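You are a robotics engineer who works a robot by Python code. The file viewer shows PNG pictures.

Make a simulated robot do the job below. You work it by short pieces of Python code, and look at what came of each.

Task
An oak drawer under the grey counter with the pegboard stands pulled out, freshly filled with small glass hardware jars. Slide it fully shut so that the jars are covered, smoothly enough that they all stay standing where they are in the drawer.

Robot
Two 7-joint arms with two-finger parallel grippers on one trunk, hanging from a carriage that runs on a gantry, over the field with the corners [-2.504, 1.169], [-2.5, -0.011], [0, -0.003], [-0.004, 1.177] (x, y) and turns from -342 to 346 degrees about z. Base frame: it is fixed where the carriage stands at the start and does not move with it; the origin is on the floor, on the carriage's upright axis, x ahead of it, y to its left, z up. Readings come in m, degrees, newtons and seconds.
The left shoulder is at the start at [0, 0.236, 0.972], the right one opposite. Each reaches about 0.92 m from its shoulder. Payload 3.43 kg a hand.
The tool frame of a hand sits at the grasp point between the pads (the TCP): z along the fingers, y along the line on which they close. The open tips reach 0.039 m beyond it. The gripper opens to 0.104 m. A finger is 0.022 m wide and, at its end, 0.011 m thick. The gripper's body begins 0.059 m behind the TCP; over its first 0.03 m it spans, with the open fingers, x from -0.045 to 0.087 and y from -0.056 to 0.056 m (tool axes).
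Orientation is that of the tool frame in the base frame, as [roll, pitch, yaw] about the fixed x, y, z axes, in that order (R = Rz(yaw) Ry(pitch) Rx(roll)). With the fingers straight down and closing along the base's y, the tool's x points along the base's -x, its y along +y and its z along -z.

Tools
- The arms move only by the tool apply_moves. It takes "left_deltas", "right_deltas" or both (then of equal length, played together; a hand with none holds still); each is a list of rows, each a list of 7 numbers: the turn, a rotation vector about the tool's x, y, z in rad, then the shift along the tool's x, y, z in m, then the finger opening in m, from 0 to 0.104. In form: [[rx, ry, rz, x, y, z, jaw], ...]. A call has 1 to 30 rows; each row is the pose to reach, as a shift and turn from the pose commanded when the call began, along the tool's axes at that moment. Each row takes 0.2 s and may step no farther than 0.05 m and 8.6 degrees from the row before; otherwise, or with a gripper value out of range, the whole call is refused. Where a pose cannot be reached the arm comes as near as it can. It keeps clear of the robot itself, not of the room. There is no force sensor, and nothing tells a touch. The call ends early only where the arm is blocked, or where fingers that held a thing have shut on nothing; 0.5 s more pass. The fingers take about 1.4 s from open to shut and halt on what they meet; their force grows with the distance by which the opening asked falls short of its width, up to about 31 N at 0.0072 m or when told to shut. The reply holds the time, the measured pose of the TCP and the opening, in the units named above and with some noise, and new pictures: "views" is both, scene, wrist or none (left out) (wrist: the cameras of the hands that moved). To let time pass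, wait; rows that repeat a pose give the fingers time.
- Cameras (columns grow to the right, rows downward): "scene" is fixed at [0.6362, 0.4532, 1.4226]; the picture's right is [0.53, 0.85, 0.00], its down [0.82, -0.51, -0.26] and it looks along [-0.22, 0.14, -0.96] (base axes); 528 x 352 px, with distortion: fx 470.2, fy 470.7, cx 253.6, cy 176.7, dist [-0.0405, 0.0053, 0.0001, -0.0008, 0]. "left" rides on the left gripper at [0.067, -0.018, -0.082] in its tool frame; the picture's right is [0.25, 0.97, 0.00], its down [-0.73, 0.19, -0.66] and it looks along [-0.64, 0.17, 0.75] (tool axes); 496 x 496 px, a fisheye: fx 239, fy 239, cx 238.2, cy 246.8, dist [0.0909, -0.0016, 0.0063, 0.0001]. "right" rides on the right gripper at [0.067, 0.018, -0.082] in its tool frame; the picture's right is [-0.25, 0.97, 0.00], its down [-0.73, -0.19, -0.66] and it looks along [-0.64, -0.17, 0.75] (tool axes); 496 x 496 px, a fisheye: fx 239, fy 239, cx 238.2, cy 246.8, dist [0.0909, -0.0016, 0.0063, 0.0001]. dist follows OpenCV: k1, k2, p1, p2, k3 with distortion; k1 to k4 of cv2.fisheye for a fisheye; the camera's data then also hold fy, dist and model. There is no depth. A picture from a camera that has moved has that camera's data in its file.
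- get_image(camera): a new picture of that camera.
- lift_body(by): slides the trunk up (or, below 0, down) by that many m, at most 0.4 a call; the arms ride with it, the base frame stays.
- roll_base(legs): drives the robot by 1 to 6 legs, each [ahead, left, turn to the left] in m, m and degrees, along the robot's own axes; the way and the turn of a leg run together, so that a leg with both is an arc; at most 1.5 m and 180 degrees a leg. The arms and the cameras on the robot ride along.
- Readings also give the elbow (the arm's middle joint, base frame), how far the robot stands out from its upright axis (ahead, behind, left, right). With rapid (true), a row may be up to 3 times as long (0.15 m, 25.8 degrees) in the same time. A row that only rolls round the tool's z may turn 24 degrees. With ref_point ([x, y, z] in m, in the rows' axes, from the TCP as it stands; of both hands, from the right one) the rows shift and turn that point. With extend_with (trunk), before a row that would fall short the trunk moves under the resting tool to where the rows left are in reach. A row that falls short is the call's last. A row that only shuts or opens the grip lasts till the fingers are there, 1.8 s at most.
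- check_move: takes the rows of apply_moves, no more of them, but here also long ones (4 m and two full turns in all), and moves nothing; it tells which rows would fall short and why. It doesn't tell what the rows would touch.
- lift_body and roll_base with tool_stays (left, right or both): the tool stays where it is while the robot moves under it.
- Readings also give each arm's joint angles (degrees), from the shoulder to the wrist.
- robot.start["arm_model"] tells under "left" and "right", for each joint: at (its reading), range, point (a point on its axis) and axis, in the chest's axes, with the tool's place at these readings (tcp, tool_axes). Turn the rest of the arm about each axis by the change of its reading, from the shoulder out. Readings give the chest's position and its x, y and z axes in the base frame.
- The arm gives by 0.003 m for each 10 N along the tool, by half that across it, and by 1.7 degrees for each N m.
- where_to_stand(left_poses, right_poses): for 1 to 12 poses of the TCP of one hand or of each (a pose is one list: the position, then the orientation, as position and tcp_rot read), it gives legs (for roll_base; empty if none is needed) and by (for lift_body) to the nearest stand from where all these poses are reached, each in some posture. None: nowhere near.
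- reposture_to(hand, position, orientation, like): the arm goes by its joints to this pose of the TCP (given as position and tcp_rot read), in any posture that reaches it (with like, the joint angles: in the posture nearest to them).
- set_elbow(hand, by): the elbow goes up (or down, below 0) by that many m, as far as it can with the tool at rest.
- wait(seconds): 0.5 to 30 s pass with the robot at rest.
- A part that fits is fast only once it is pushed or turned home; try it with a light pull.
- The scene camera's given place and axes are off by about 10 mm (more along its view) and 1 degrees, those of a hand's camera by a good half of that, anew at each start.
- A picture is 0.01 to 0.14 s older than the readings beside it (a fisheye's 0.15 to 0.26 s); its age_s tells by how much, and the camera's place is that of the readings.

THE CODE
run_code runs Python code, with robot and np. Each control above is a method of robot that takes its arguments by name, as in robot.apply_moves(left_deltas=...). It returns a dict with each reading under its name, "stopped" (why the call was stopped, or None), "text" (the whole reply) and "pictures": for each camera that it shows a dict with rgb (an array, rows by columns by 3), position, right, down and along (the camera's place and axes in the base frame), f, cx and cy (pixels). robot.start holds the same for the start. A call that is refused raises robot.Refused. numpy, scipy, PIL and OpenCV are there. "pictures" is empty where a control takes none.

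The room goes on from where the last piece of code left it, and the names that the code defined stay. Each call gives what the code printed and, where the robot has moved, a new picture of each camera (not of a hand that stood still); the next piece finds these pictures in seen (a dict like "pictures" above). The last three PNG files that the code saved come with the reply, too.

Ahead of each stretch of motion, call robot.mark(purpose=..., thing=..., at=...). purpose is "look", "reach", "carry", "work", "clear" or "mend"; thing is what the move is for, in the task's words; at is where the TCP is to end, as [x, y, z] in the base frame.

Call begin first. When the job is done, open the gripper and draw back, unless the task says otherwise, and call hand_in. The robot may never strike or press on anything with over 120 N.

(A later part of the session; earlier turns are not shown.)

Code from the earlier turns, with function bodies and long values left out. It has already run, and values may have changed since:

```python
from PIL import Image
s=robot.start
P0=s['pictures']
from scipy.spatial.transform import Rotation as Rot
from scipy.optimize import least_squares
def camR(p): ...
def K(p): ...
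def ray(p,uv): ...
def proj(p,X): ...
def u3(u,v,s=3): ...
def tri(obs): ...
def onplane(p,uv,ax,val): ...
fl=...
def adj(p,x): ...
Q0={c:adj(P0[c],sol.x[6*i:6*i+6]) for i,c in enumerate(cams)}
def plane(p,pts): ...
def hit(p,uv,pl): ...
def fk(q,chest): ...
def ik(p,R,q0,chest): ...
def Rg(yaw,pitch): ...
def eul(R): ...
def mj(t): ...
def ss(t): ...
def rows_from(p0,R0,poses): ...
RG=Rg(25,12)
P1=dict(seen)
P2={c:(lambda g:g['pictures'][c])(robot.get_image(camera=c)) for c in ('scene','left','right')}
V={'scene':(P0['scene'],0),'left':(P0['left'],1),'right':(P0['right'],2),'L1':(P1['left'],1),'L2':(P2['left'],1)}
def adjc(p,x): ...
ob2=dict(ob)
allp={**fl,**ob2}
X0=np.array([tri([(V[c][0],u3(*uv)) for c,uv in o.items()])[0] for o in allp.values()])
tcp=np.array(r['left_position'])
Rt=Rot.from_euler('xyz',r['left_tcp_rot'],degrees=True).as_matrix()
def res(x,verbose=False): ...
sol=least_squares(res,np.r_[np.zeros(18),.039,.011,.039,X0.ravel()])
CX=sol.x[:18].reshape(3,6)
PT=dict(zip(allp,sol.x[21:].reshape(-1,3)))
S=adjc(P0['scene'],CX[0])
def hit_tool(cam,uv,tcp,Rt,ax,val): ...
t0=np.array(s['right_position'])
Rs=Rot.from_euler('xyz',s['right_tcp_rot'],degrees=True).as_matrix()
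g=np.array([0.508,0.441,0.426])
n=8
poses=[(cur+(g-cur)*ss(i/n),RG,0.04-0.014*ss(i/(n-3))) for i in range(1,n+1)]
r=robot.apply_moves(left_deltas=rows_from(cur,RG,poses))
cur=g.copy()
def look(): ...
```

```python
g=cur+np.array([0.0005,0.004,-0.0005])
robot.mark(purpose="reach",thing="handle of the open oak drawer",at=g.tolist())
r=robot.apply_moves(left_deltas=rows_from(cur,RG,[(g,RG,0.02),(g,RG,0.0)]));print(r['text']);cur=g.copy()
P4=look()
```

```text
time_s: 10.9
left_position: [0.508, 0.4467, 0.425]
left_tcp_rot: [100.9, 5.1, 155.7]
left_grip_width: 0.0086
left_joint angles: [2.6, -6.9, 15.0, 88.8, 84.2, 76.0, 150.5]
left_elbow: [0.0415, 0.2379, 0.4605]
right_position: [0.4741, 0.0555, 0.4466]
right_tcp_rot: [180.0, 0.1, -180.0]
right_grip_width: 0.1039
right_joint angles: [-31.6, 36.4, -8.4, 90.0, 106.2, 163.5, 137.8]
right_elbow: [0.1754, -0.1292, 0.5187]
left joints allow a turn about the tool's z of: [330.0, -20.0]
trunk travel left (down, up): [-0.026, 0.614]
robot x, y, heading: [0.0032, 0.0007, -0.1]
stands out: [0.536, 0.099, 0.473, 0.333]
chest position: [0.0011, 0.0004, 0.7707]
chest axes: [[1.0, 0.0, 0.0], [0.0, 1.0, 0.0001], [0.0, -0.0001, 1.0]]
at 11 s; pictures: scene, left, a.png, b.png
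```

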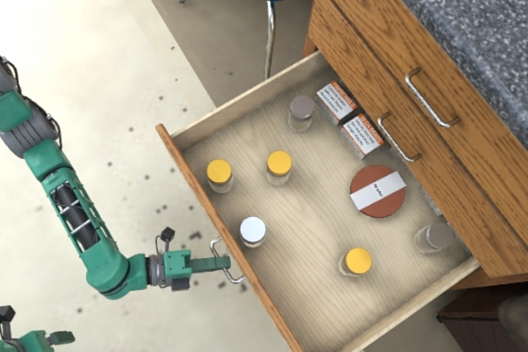

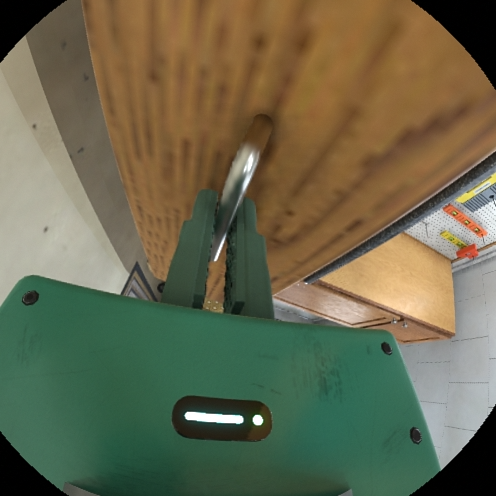

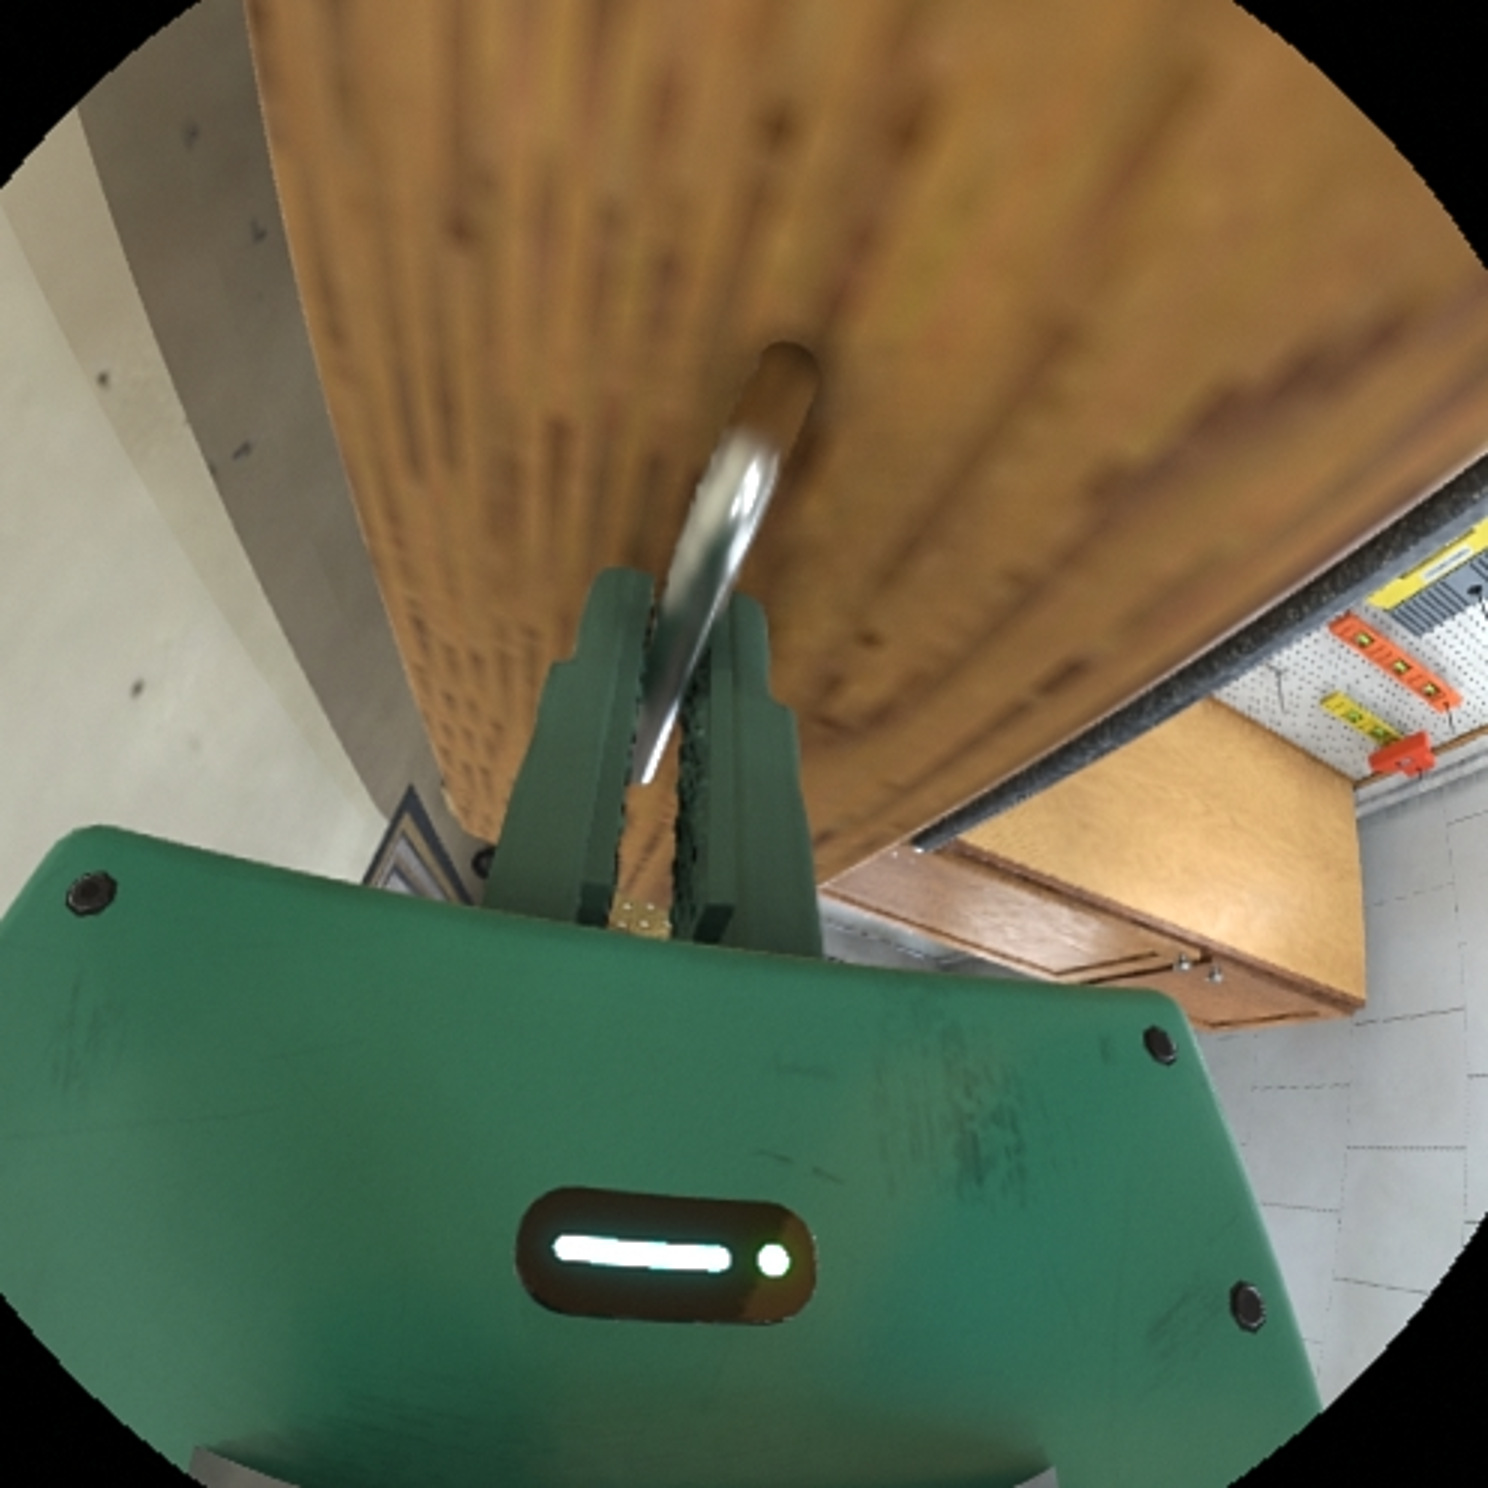

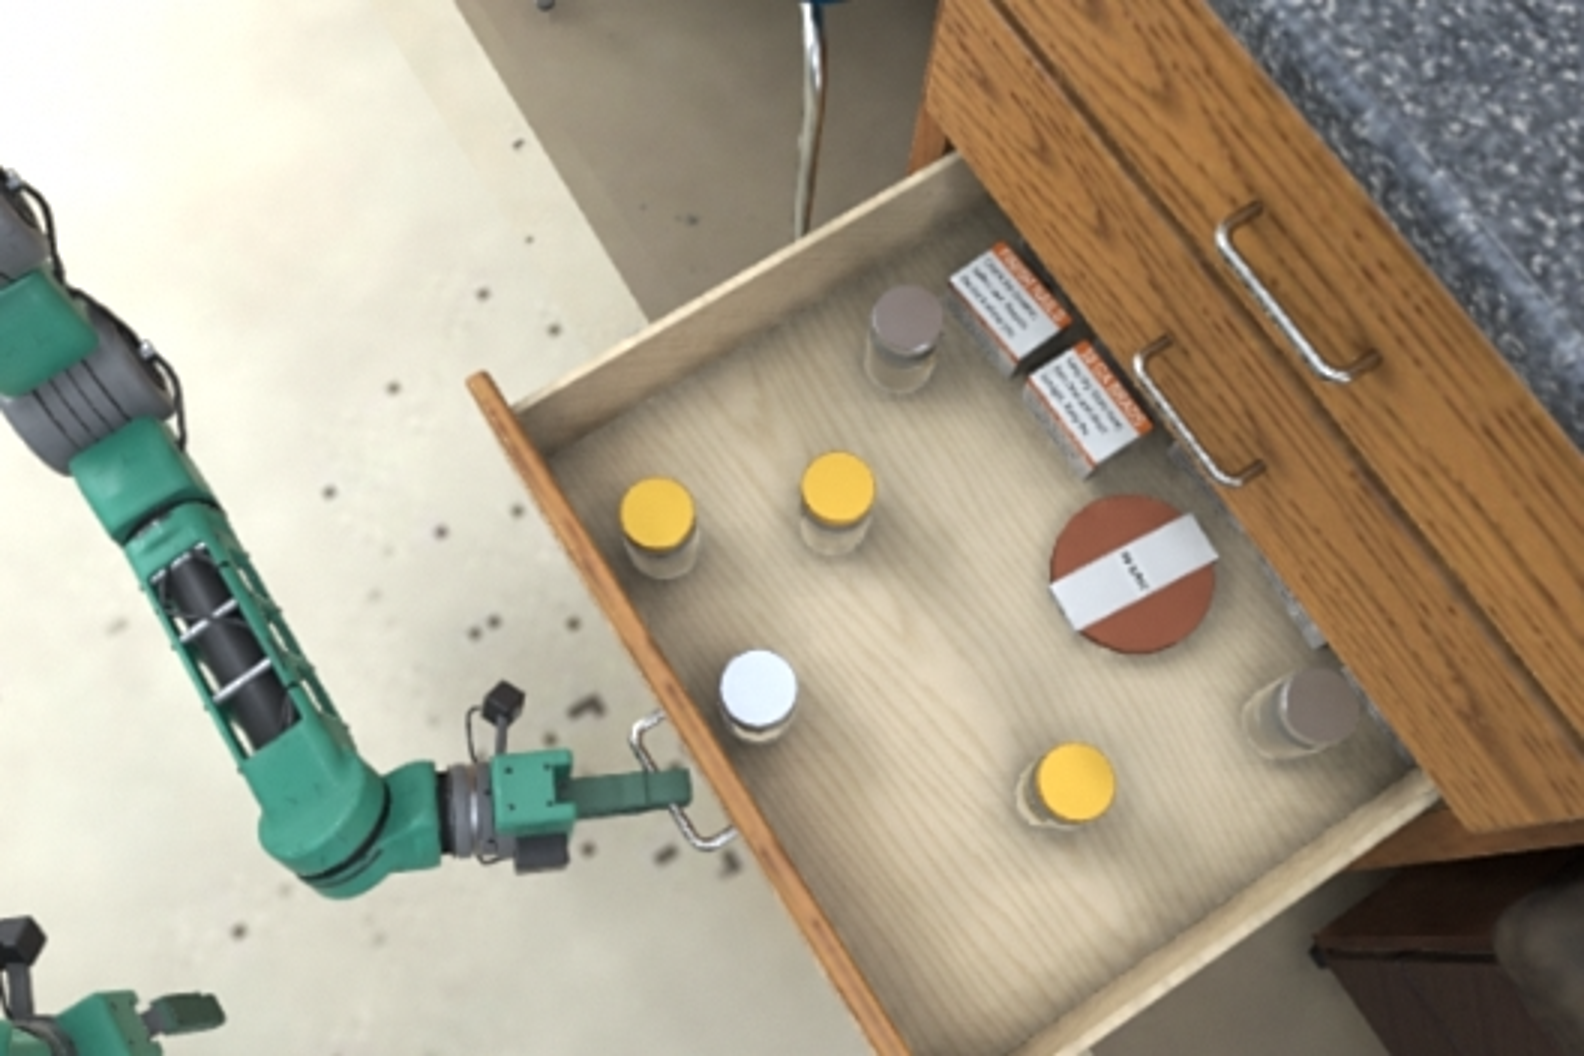

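```python
grip0=cur.copy();dirv=np.array([-0.002,1,0.])
g=grip0+0.30*dirv
poses=[(cur+(g-cur)*ss(i/30),RG,0.0) for i in range(1,31)]
rows=rows_from(cur,RG,poses)
c=robot.check_move(left_deltas=rows[2::3]+rows_from(cur,RG,[(grip0+d*dirv,RG,0.) for d in (.33,.36,.39,.40)]));print(c['text'])
if 'every row is in reach' in c['text']:
    robot.mark(purpose="work",thing="oak drawer with the glass jars",at=(grip0+.383*dirv).tolist())
    r=robot.apply_moves(left_deltas=rows);print(r['text']);cur=g.copy();print(cur)
    P5=look()
```

```text
every row is in reach
time_s: 17.3
left_position: [0.5085, 0.7439, 0.4258]
left_tcp_rot: [100.8, 5.3, 155.6]
left_grip_width: 0.0086
left_joint angles: [37.4, 14.9, 11.3, 66.3, 107.6, 34.8, 151.9]
left_elbow: [0.1144, 0.3302, 0.486]
right_position: [0.4734, 0.0536, 0.4459]
right_tcp_rot: [180.0, 0.1, -180.0]
right_grip_width: 0.1039
right_joint angles: [-31.5, 36.4, -8.4, 89.9, 106.3, 163.4, 137.8]
right_elbow: [0.1754, -0.1292, 0.5187]
left joints allow a turn about the tool's z of: [360.0, -20.0]
trunk travel left (down, up): [-0.026, 0.614]
robot x, y, heading: [0.0032, 0.0007, -0.1]
stands out: [0.536, 0.1, 0.771, 0.334]
chest position: [-0.0004, -0.001, 0.772]
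chest axes: [[1.0, 0.0, 0.0], [0.0, 1.0, -0.0004], [0.0, 0.0004, 1.0]]
[0.5079 0.745  0.4255]
at 17 s; pictures: scene, left, a.png, b.png
```

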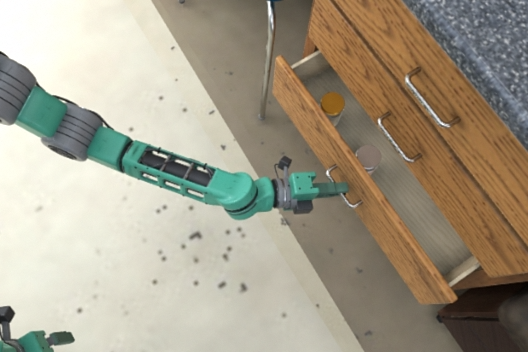

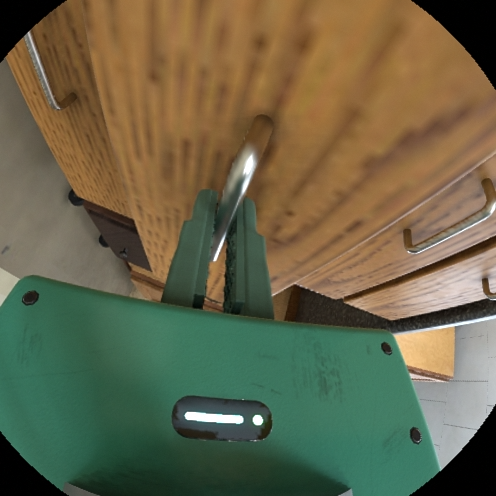

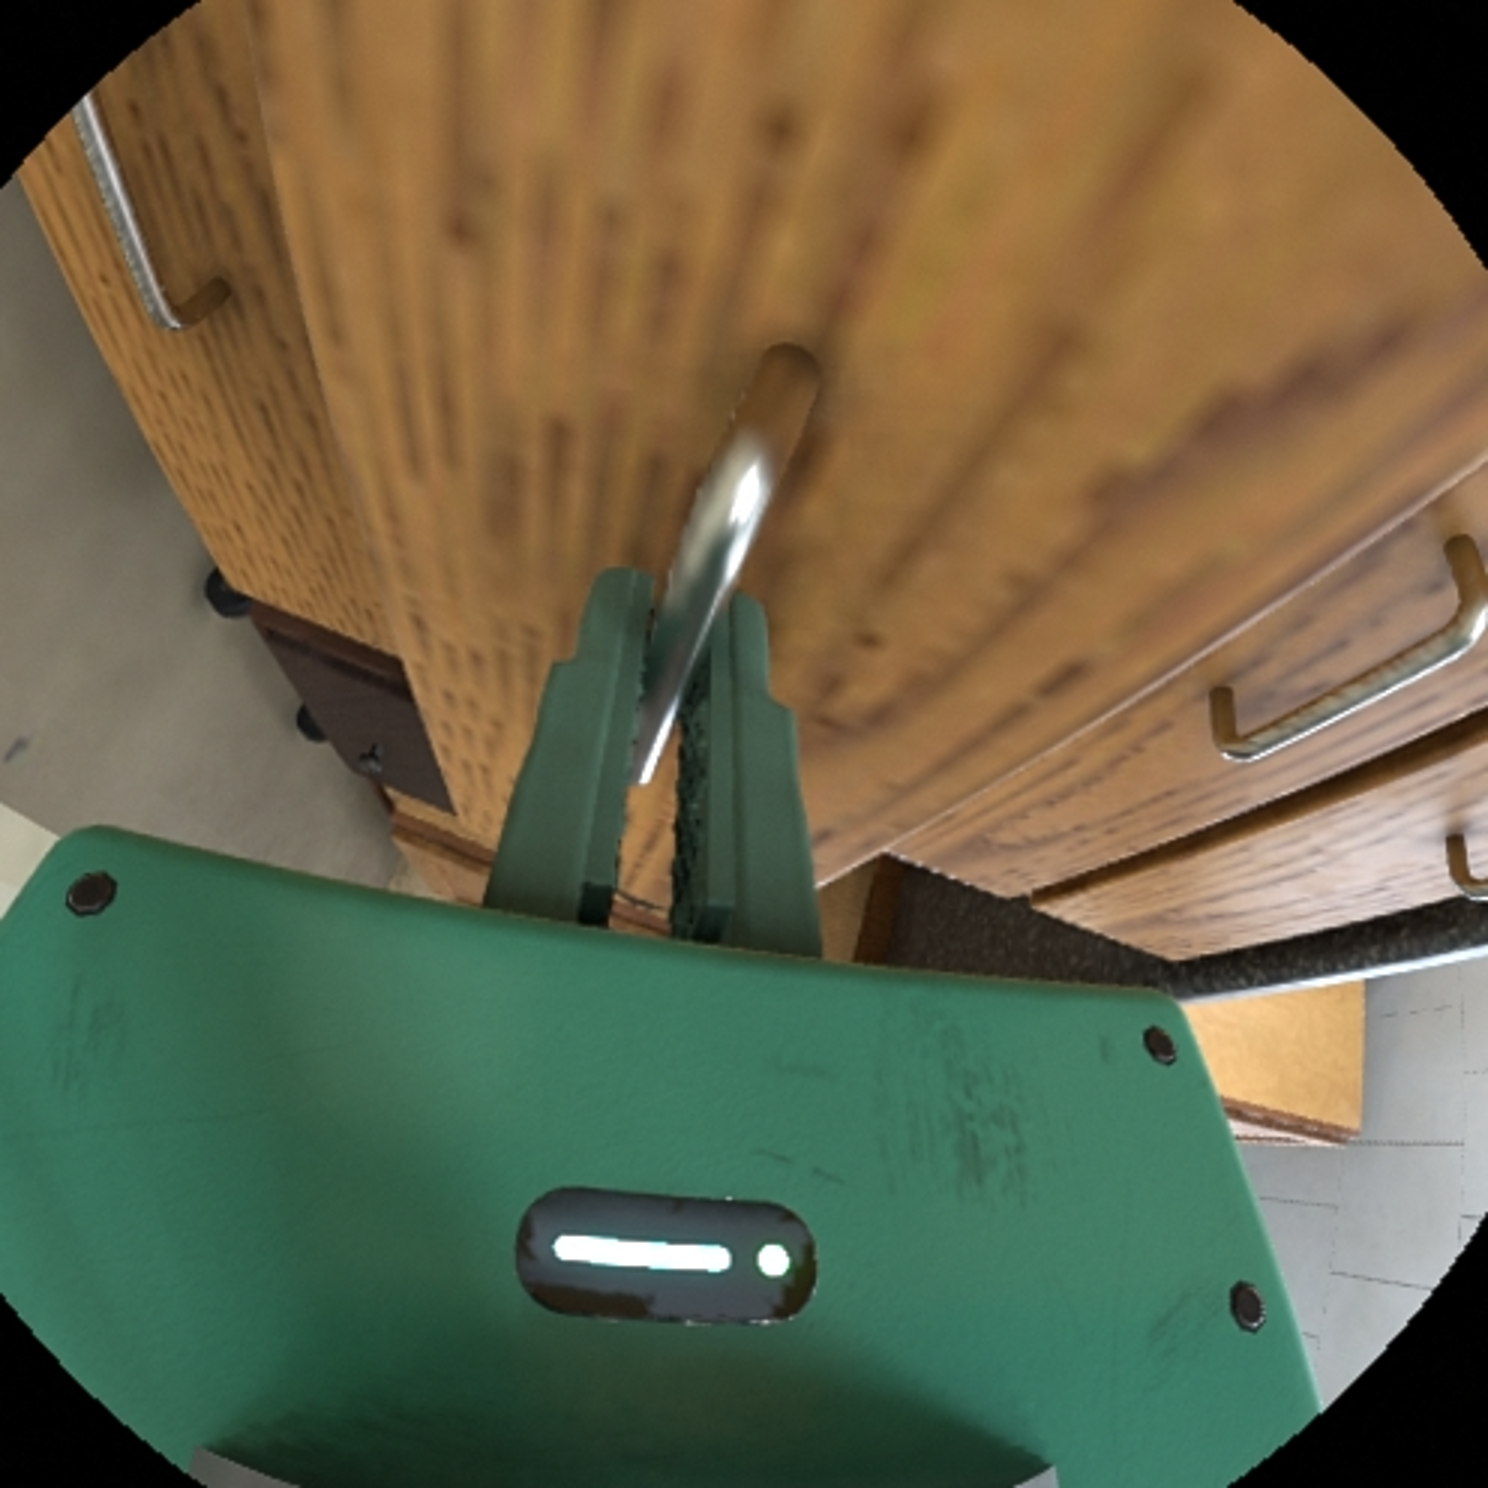

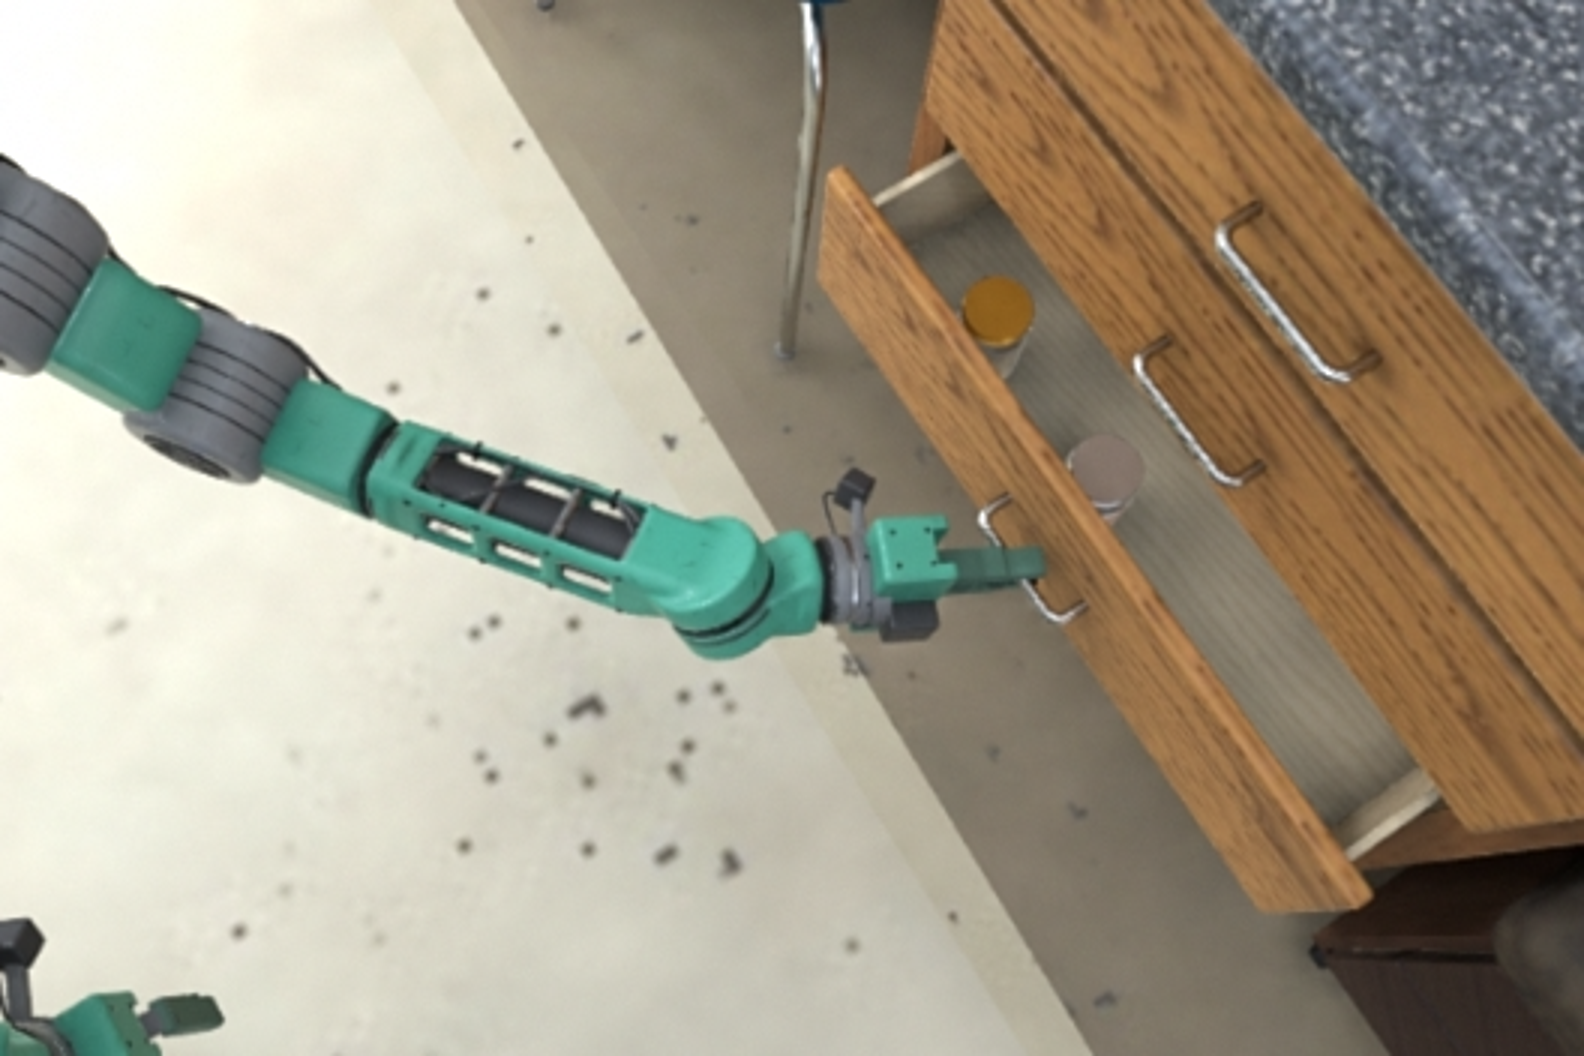

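```python
Lc=adjc(P5['left'],CX[1])
b1=onplane(Lc,u3(790,368),1,0.4765+0.297);print('own post',b1)
print('upper',onplane(Lc,u3(1460,545),0,b1[0]),onplane(Lc,u3(1221,695),0,b1[0]+.096),'lower',onplane(Lc,u3(220,290),0,b1[0]+.096))
print(tri([(Lc,u3(1460,545)),(S,u3(1166,341))]),tri([(Lc,u3(1221,695)),(S,u3(1260,465))]))
print('own posts scene',onplane(S,u3(1008,498),2,.4245),onplane(S,u3(1084,604),2,.4245))
for n,a,b,z in (('h1',(636,732),(984,517),.4245),('h2',(704,845),(1058,619),.4245),('y1',(658,512),(998,309),.449),('w',(758,688),(1107,469),.449)):
    print(n,(onplane(S,u3(*b),2,z)-onplane(S,u3(*a),2,z)).round(4))
```

```text
own post [0.46513799 0.7735     0.42401773]
upper [0.46513799 0.86154896 0.61334149] [0.56113799 0.85721321 0.60816235] lower [0.56113799 0.8559167  0.21673097]
(array([0.46266501, 0.85682444, 0.60851701]), [array([ 0.9, -0.5]), array([0.2, 0.4])]) (array([0.55913356, 0.85663617, 0.60735724]), [array([ 0.9, -0.7]), array([0. , 0.6])])
own posts scene [0.46211454 0.77325419 0.4245    ] [0.55760411 0.77396949 0.4245    ]
h1 [0.0003 0.2981 0.    ]
h2 [0.  0.3 0. ]
y1 [-0.0008  0.2985 -0.    ]
w [-0.0007  0.3002  0.    ]
at 17 s; pictures: none, as the robot has not moved
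```

```python
g=cur+np.array([0,0.087,0])
robot.mark(purpose="work",thing="oak drawer with the glass jars",at=g.tolist())
n=19
r=robot.apply_moves(left_deltas=rows_from(cur,RG,[(cur+(g-cur)*ss(i/n),RG,0.0) for i in range(1,n+1)]));print(r['text']);cur=g.copy();print(cur)
P6=look()
```

```text
time_s: 21.2
left_position: [0.5069, 0.8252, 0.4263]
left_tcp_rot: [100.9, 5.2, 155.7]
left_grip_width: 0.0086
left_joint angles: [43.9, 30.0, 5.4, 51.7, 105.5, 25.4, 159.4]
left_elbow: [0.1462, 0.3803, 0.5219]
right_position: [0.4715, 0.0519, 0.446]
right_tcp_rot: [-179.9, 0.1, -180.0]
right_grip_width: 0.1039
right_joint angles: [-31.5, 36.4, -8.4, 89.9, 106.3, 163.3, 137.8]
right_elbow: [0.1754, -0.1292, 0.5187]
left joints allow a turn about the tool's z of: [360.0, -10.0]
trunk travel left (down, up): [-0.026, 0.614]
robot x, y, heading: [0.0032, 0.0006, -0.1]
stands out: [0.536, 0.101, 0.853, 0.335]
chest position: [-0.0005, -0.0014, 0.7715]
chest axes: [[1.0, -0.0002, -0.0005], [0.0001, 1.0, -0.0013], [0.0005, 0.0013, 1.0]]
[0.5079 0.832  0.4255]
at 21 s; pictures: scene, left, a.png, b.png
```

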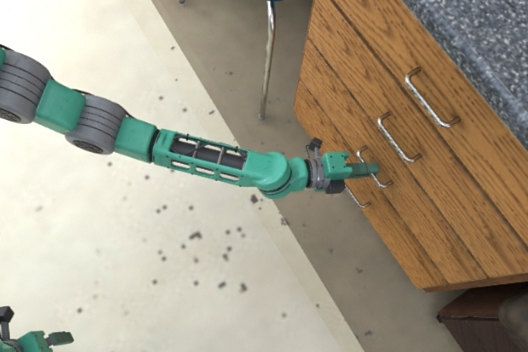

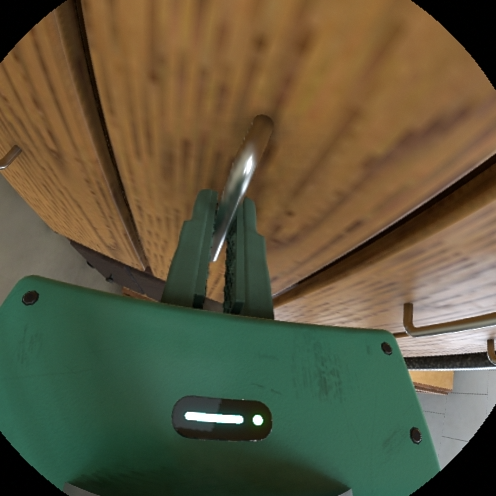

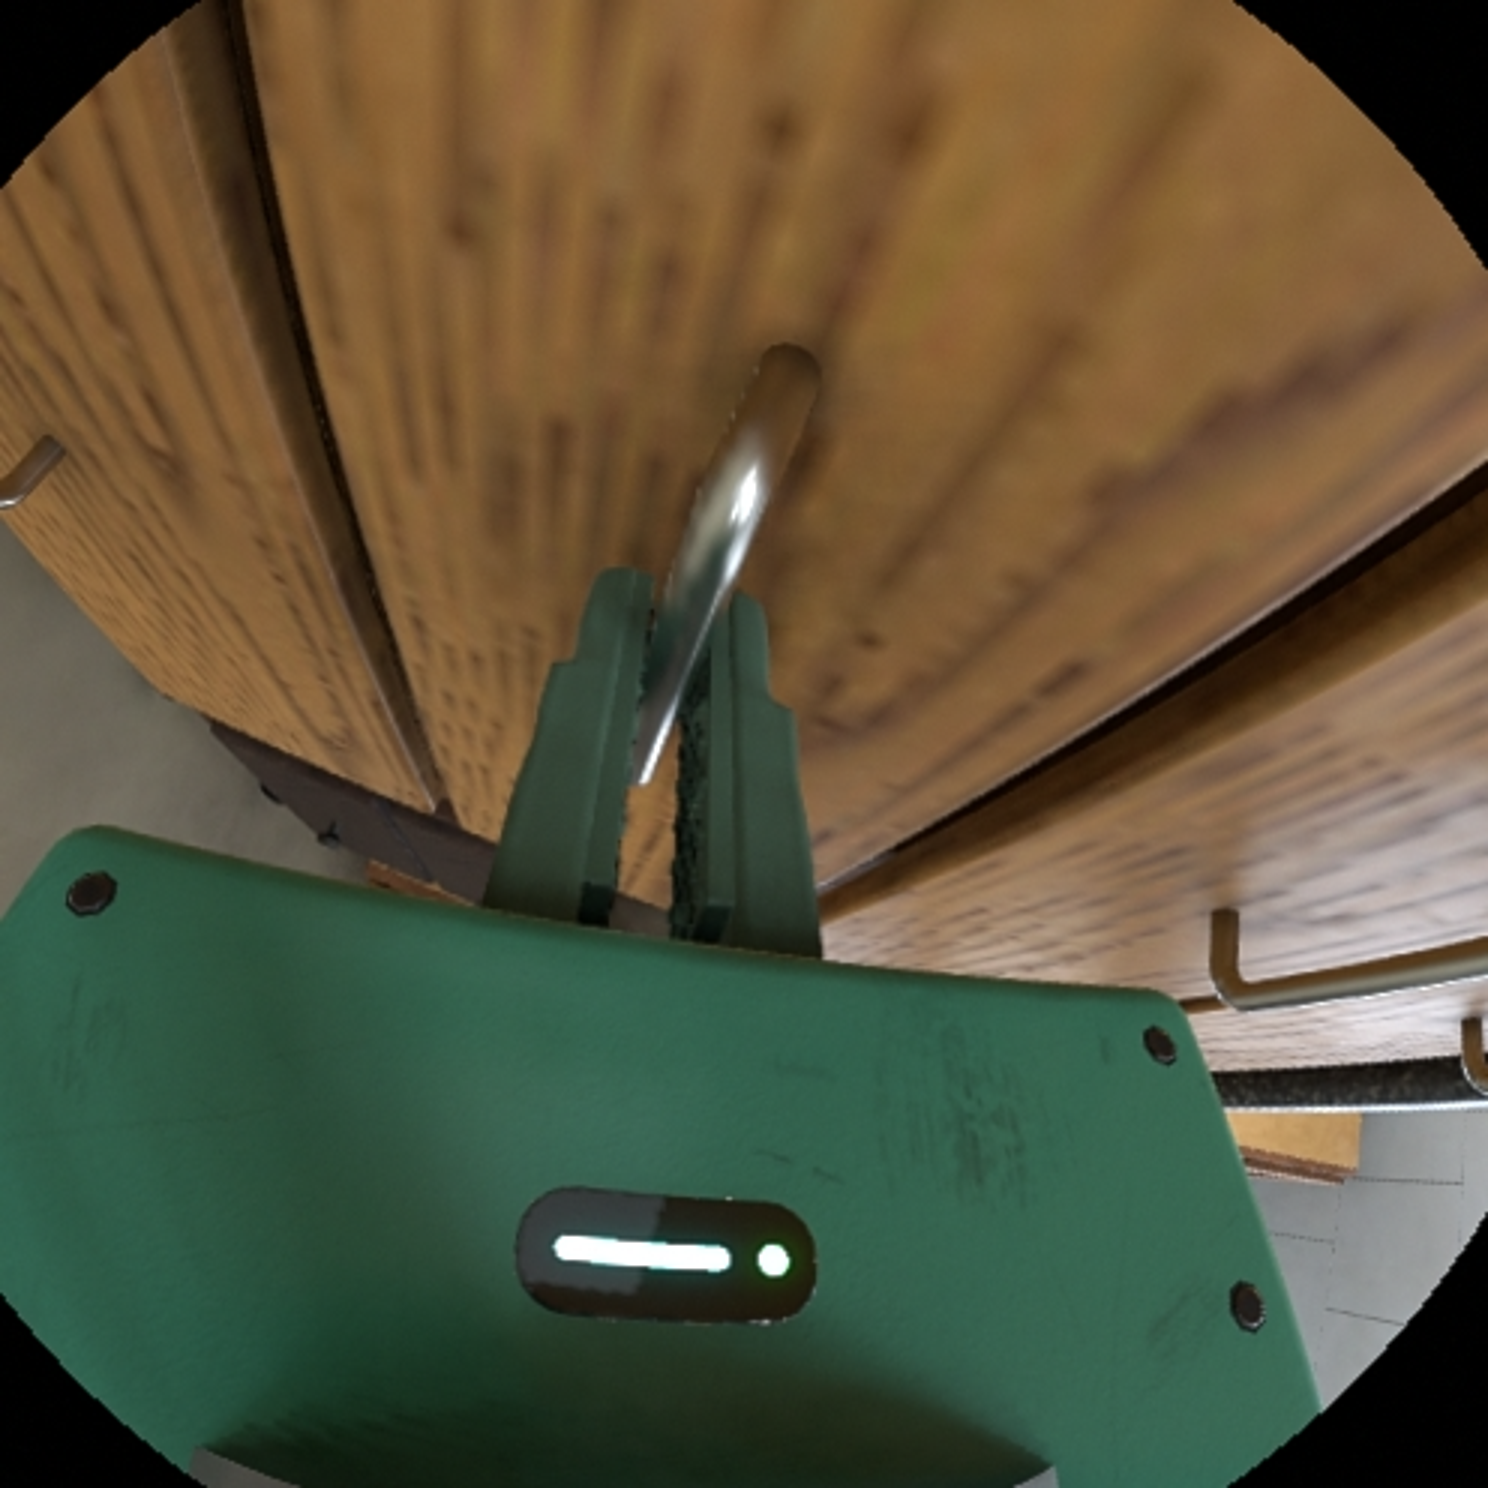

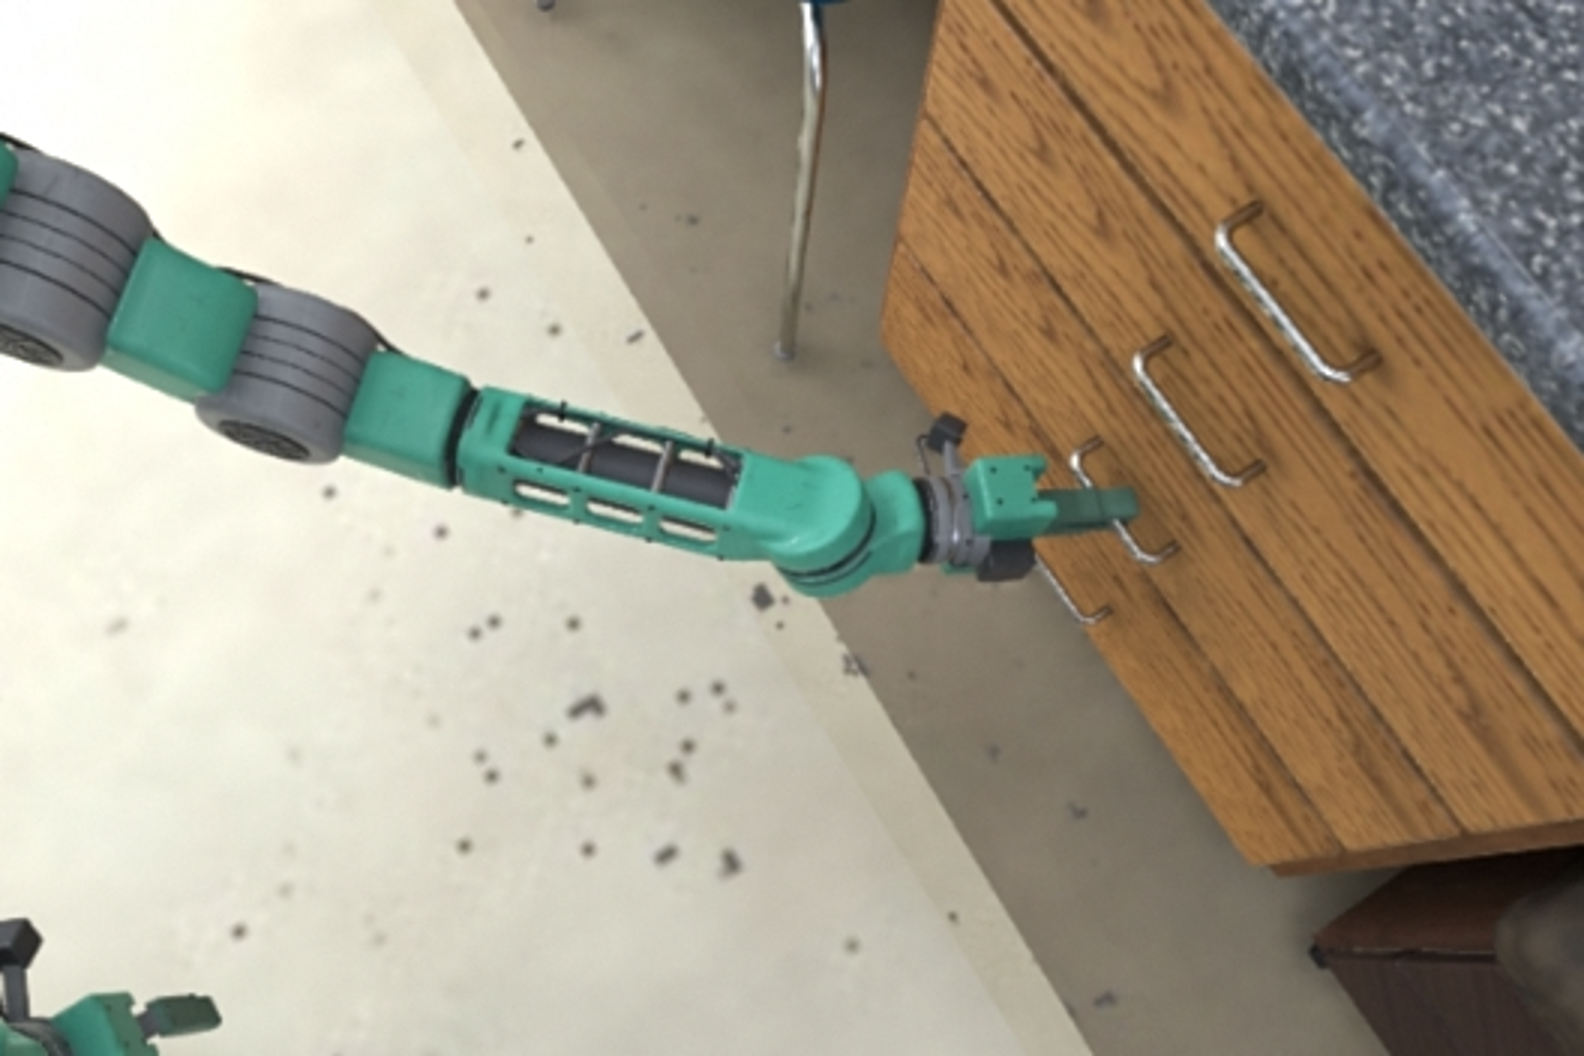

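```python
Lc=adjc(P6['left'],CX[1])
print('own',onplane(Lc,u3(790,369),0,.4640),'upper',onplane(Lc,u3(1225,913),0,.560),'lower',onplane(Lc,u3(54,446),0,.560))
print('scene own',onplane(S,u3(1099,442),2,.4245),onplane(S,u3(1176,546),2,.4245),'upper',onplane(S,u3(1166,341),2,.608),onplane(S,u3(1260,465),2,.608),'lower',onplane(S,u3(1109,608),2,.217))
im=Image.fromarray(P6['scene']['rgb'])
im.crop((400,220,528,310)).resize((1280,900),Image.LANCZOS).save('a.png')
im.crop((275,0,375,130)).resize((900,1170),Image.LANCZOS).save('b.png')
```

```text
own [0.464      0.85407089 0.42410115] upper [0.56       0.85496678 0.60584829] lower [0.56       0.85394497 0.21836247]
scene own [0.46242322 0.85650276 0.4245    ] [0.5583058  0.85704932 0.4245    ] upper [0.46169184 0.85725249 0.608     ] [0.55816328 0.85702579 0.608     ] lower [0.55683651 0.8575902  0.217     ]
at 21 s; pictures: a.png, b.png
```

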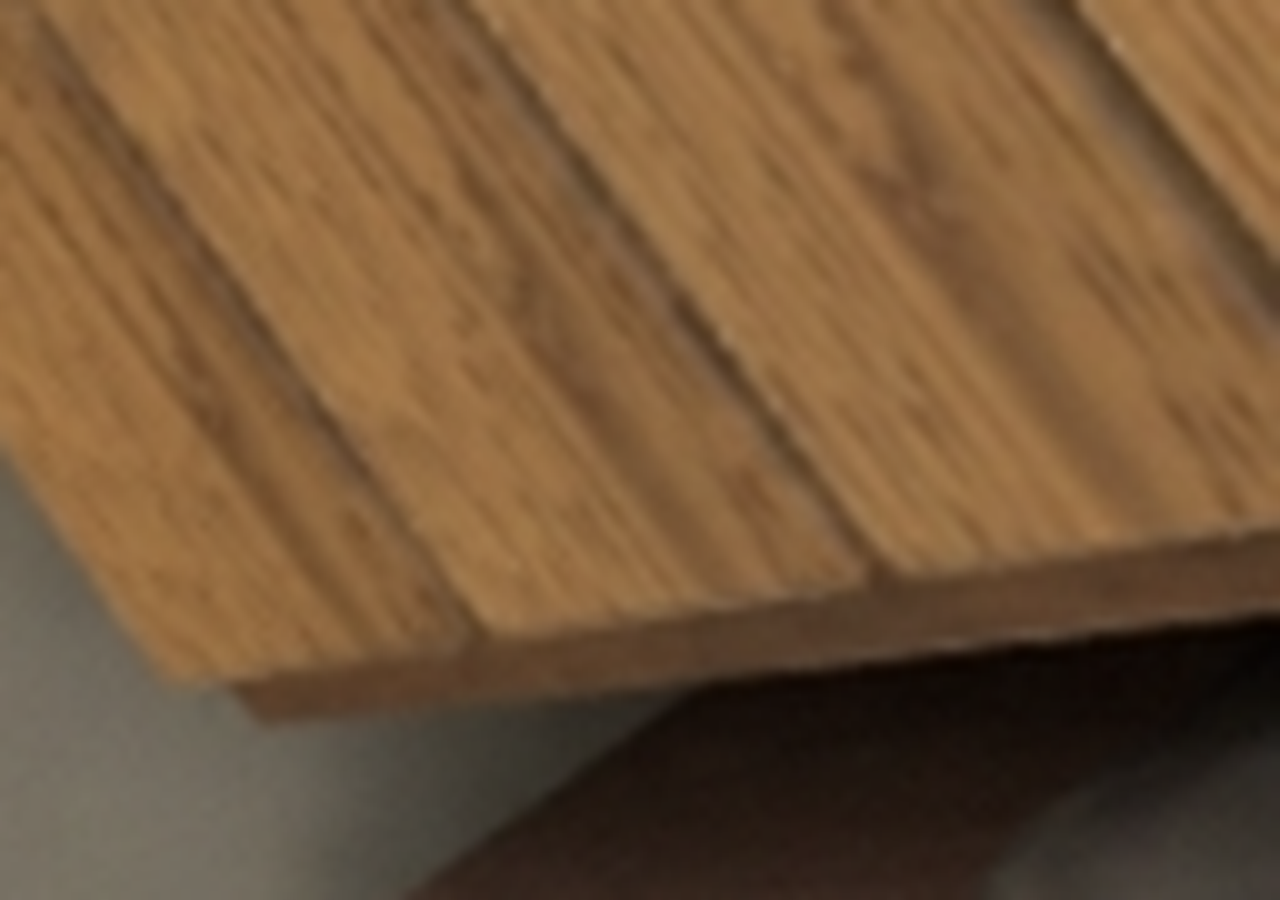

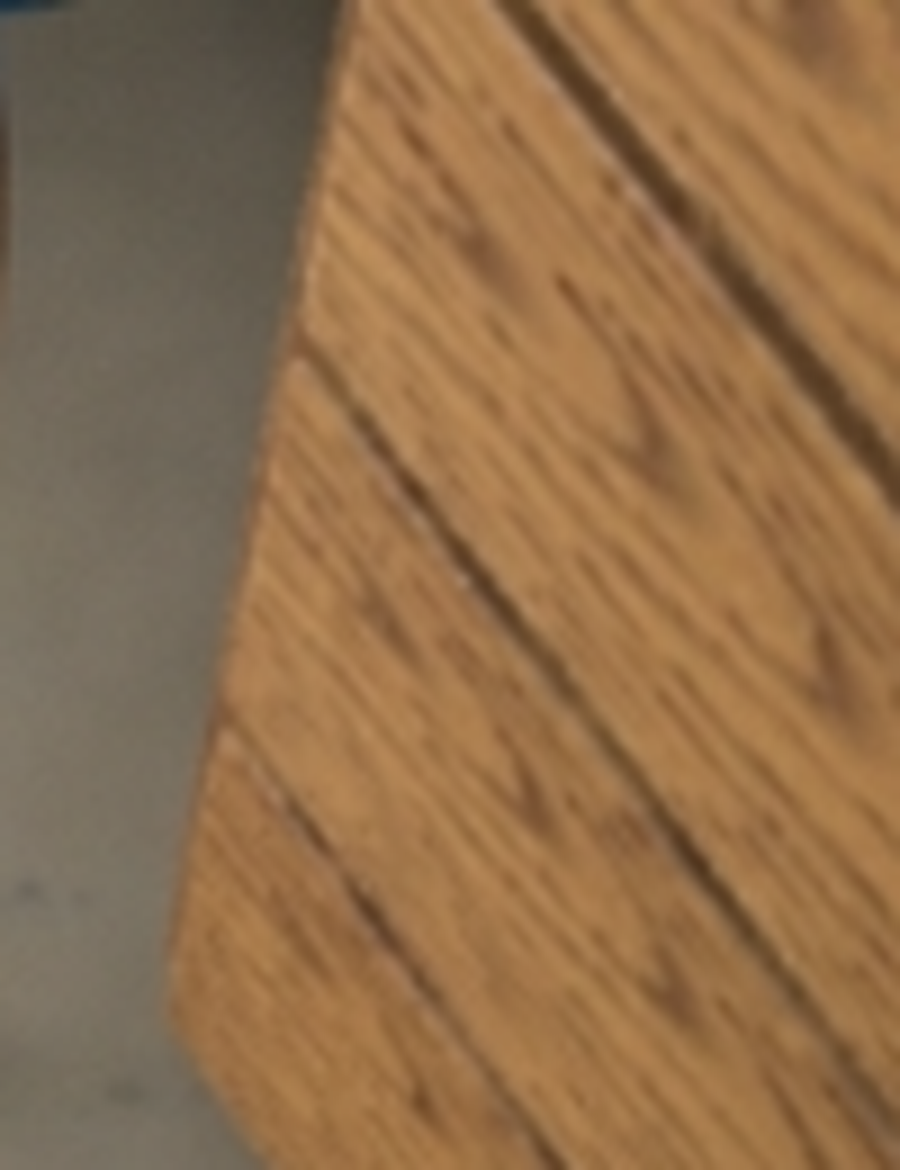

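```python
end=np.array([0.485,0.68,0.44])
robot.mark(purpose="clear",thing="handle of the shut oak drawer",at=end.tolist())
g=cur+np.array([0,-0.005,0])
r=robot.apply_moves(left_deltas=rows_from(cur,RG,[(g,RG,0.0),(g,RG,0.021)]));cur=g.copy();print(r['left_position'],r['left_grip_width'],r['stopped'])
if r['left_grip_width']>0.016:
    n=12
    r=robot.apply_moves(left_deltas=rows_from(cur,RG,[(cur+(end-cur)*ss(i/n),RG,0.021+0.083*ss((i-1)/(n-2))) for i in range(1,n+1)]));cur=end.copy();print(r['text'])
P7=look()
```

```text
[0.5072, 0.8272, 0.4249] 0.0204 None
time_s: 24.8
left_position: [0.4844, 0.6811, 0.4412]
left_tcp_rot: [101.0, 5.2, 155.9]
left_grip_width: 0.1037
left_joint angles: [32.7, 1.7, 16.7, 79.0, 108.4, 42.9, 145.7]
left_elbow: [0.0759, 0.2843, 0.4683]
right_position: [0.4743, 0.0558, 0.4463]
right_tcp_rot: [180.0, 0.1, -180.0]
right_grip_width: 0.1039
right_joint angles: [-31.5, 36.4, -8.4, 89.9, 106.3, 163.4, 137.8]
right_elbow: [0.1754, -0.1292, 0.5187]
left joints allow a turn about the tool's z of: [350.0, -20.0]
trunk travel left (down, up): [-0.026, 0.614]
robot x, y, heading: [0.0032, 0.0007, -0.1]
stands out: [0.536, 0.1, 0.733, 0.333]
chest position: [0.0001, 0.0002, 0.7727]
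chest axes: [[1.0, 0.0, 0.0], [0.0, 1.0, 0.0], [0.0, 0.0, 1.0]]
at 25 s; pictures: scene, left, a.png, b.png
```

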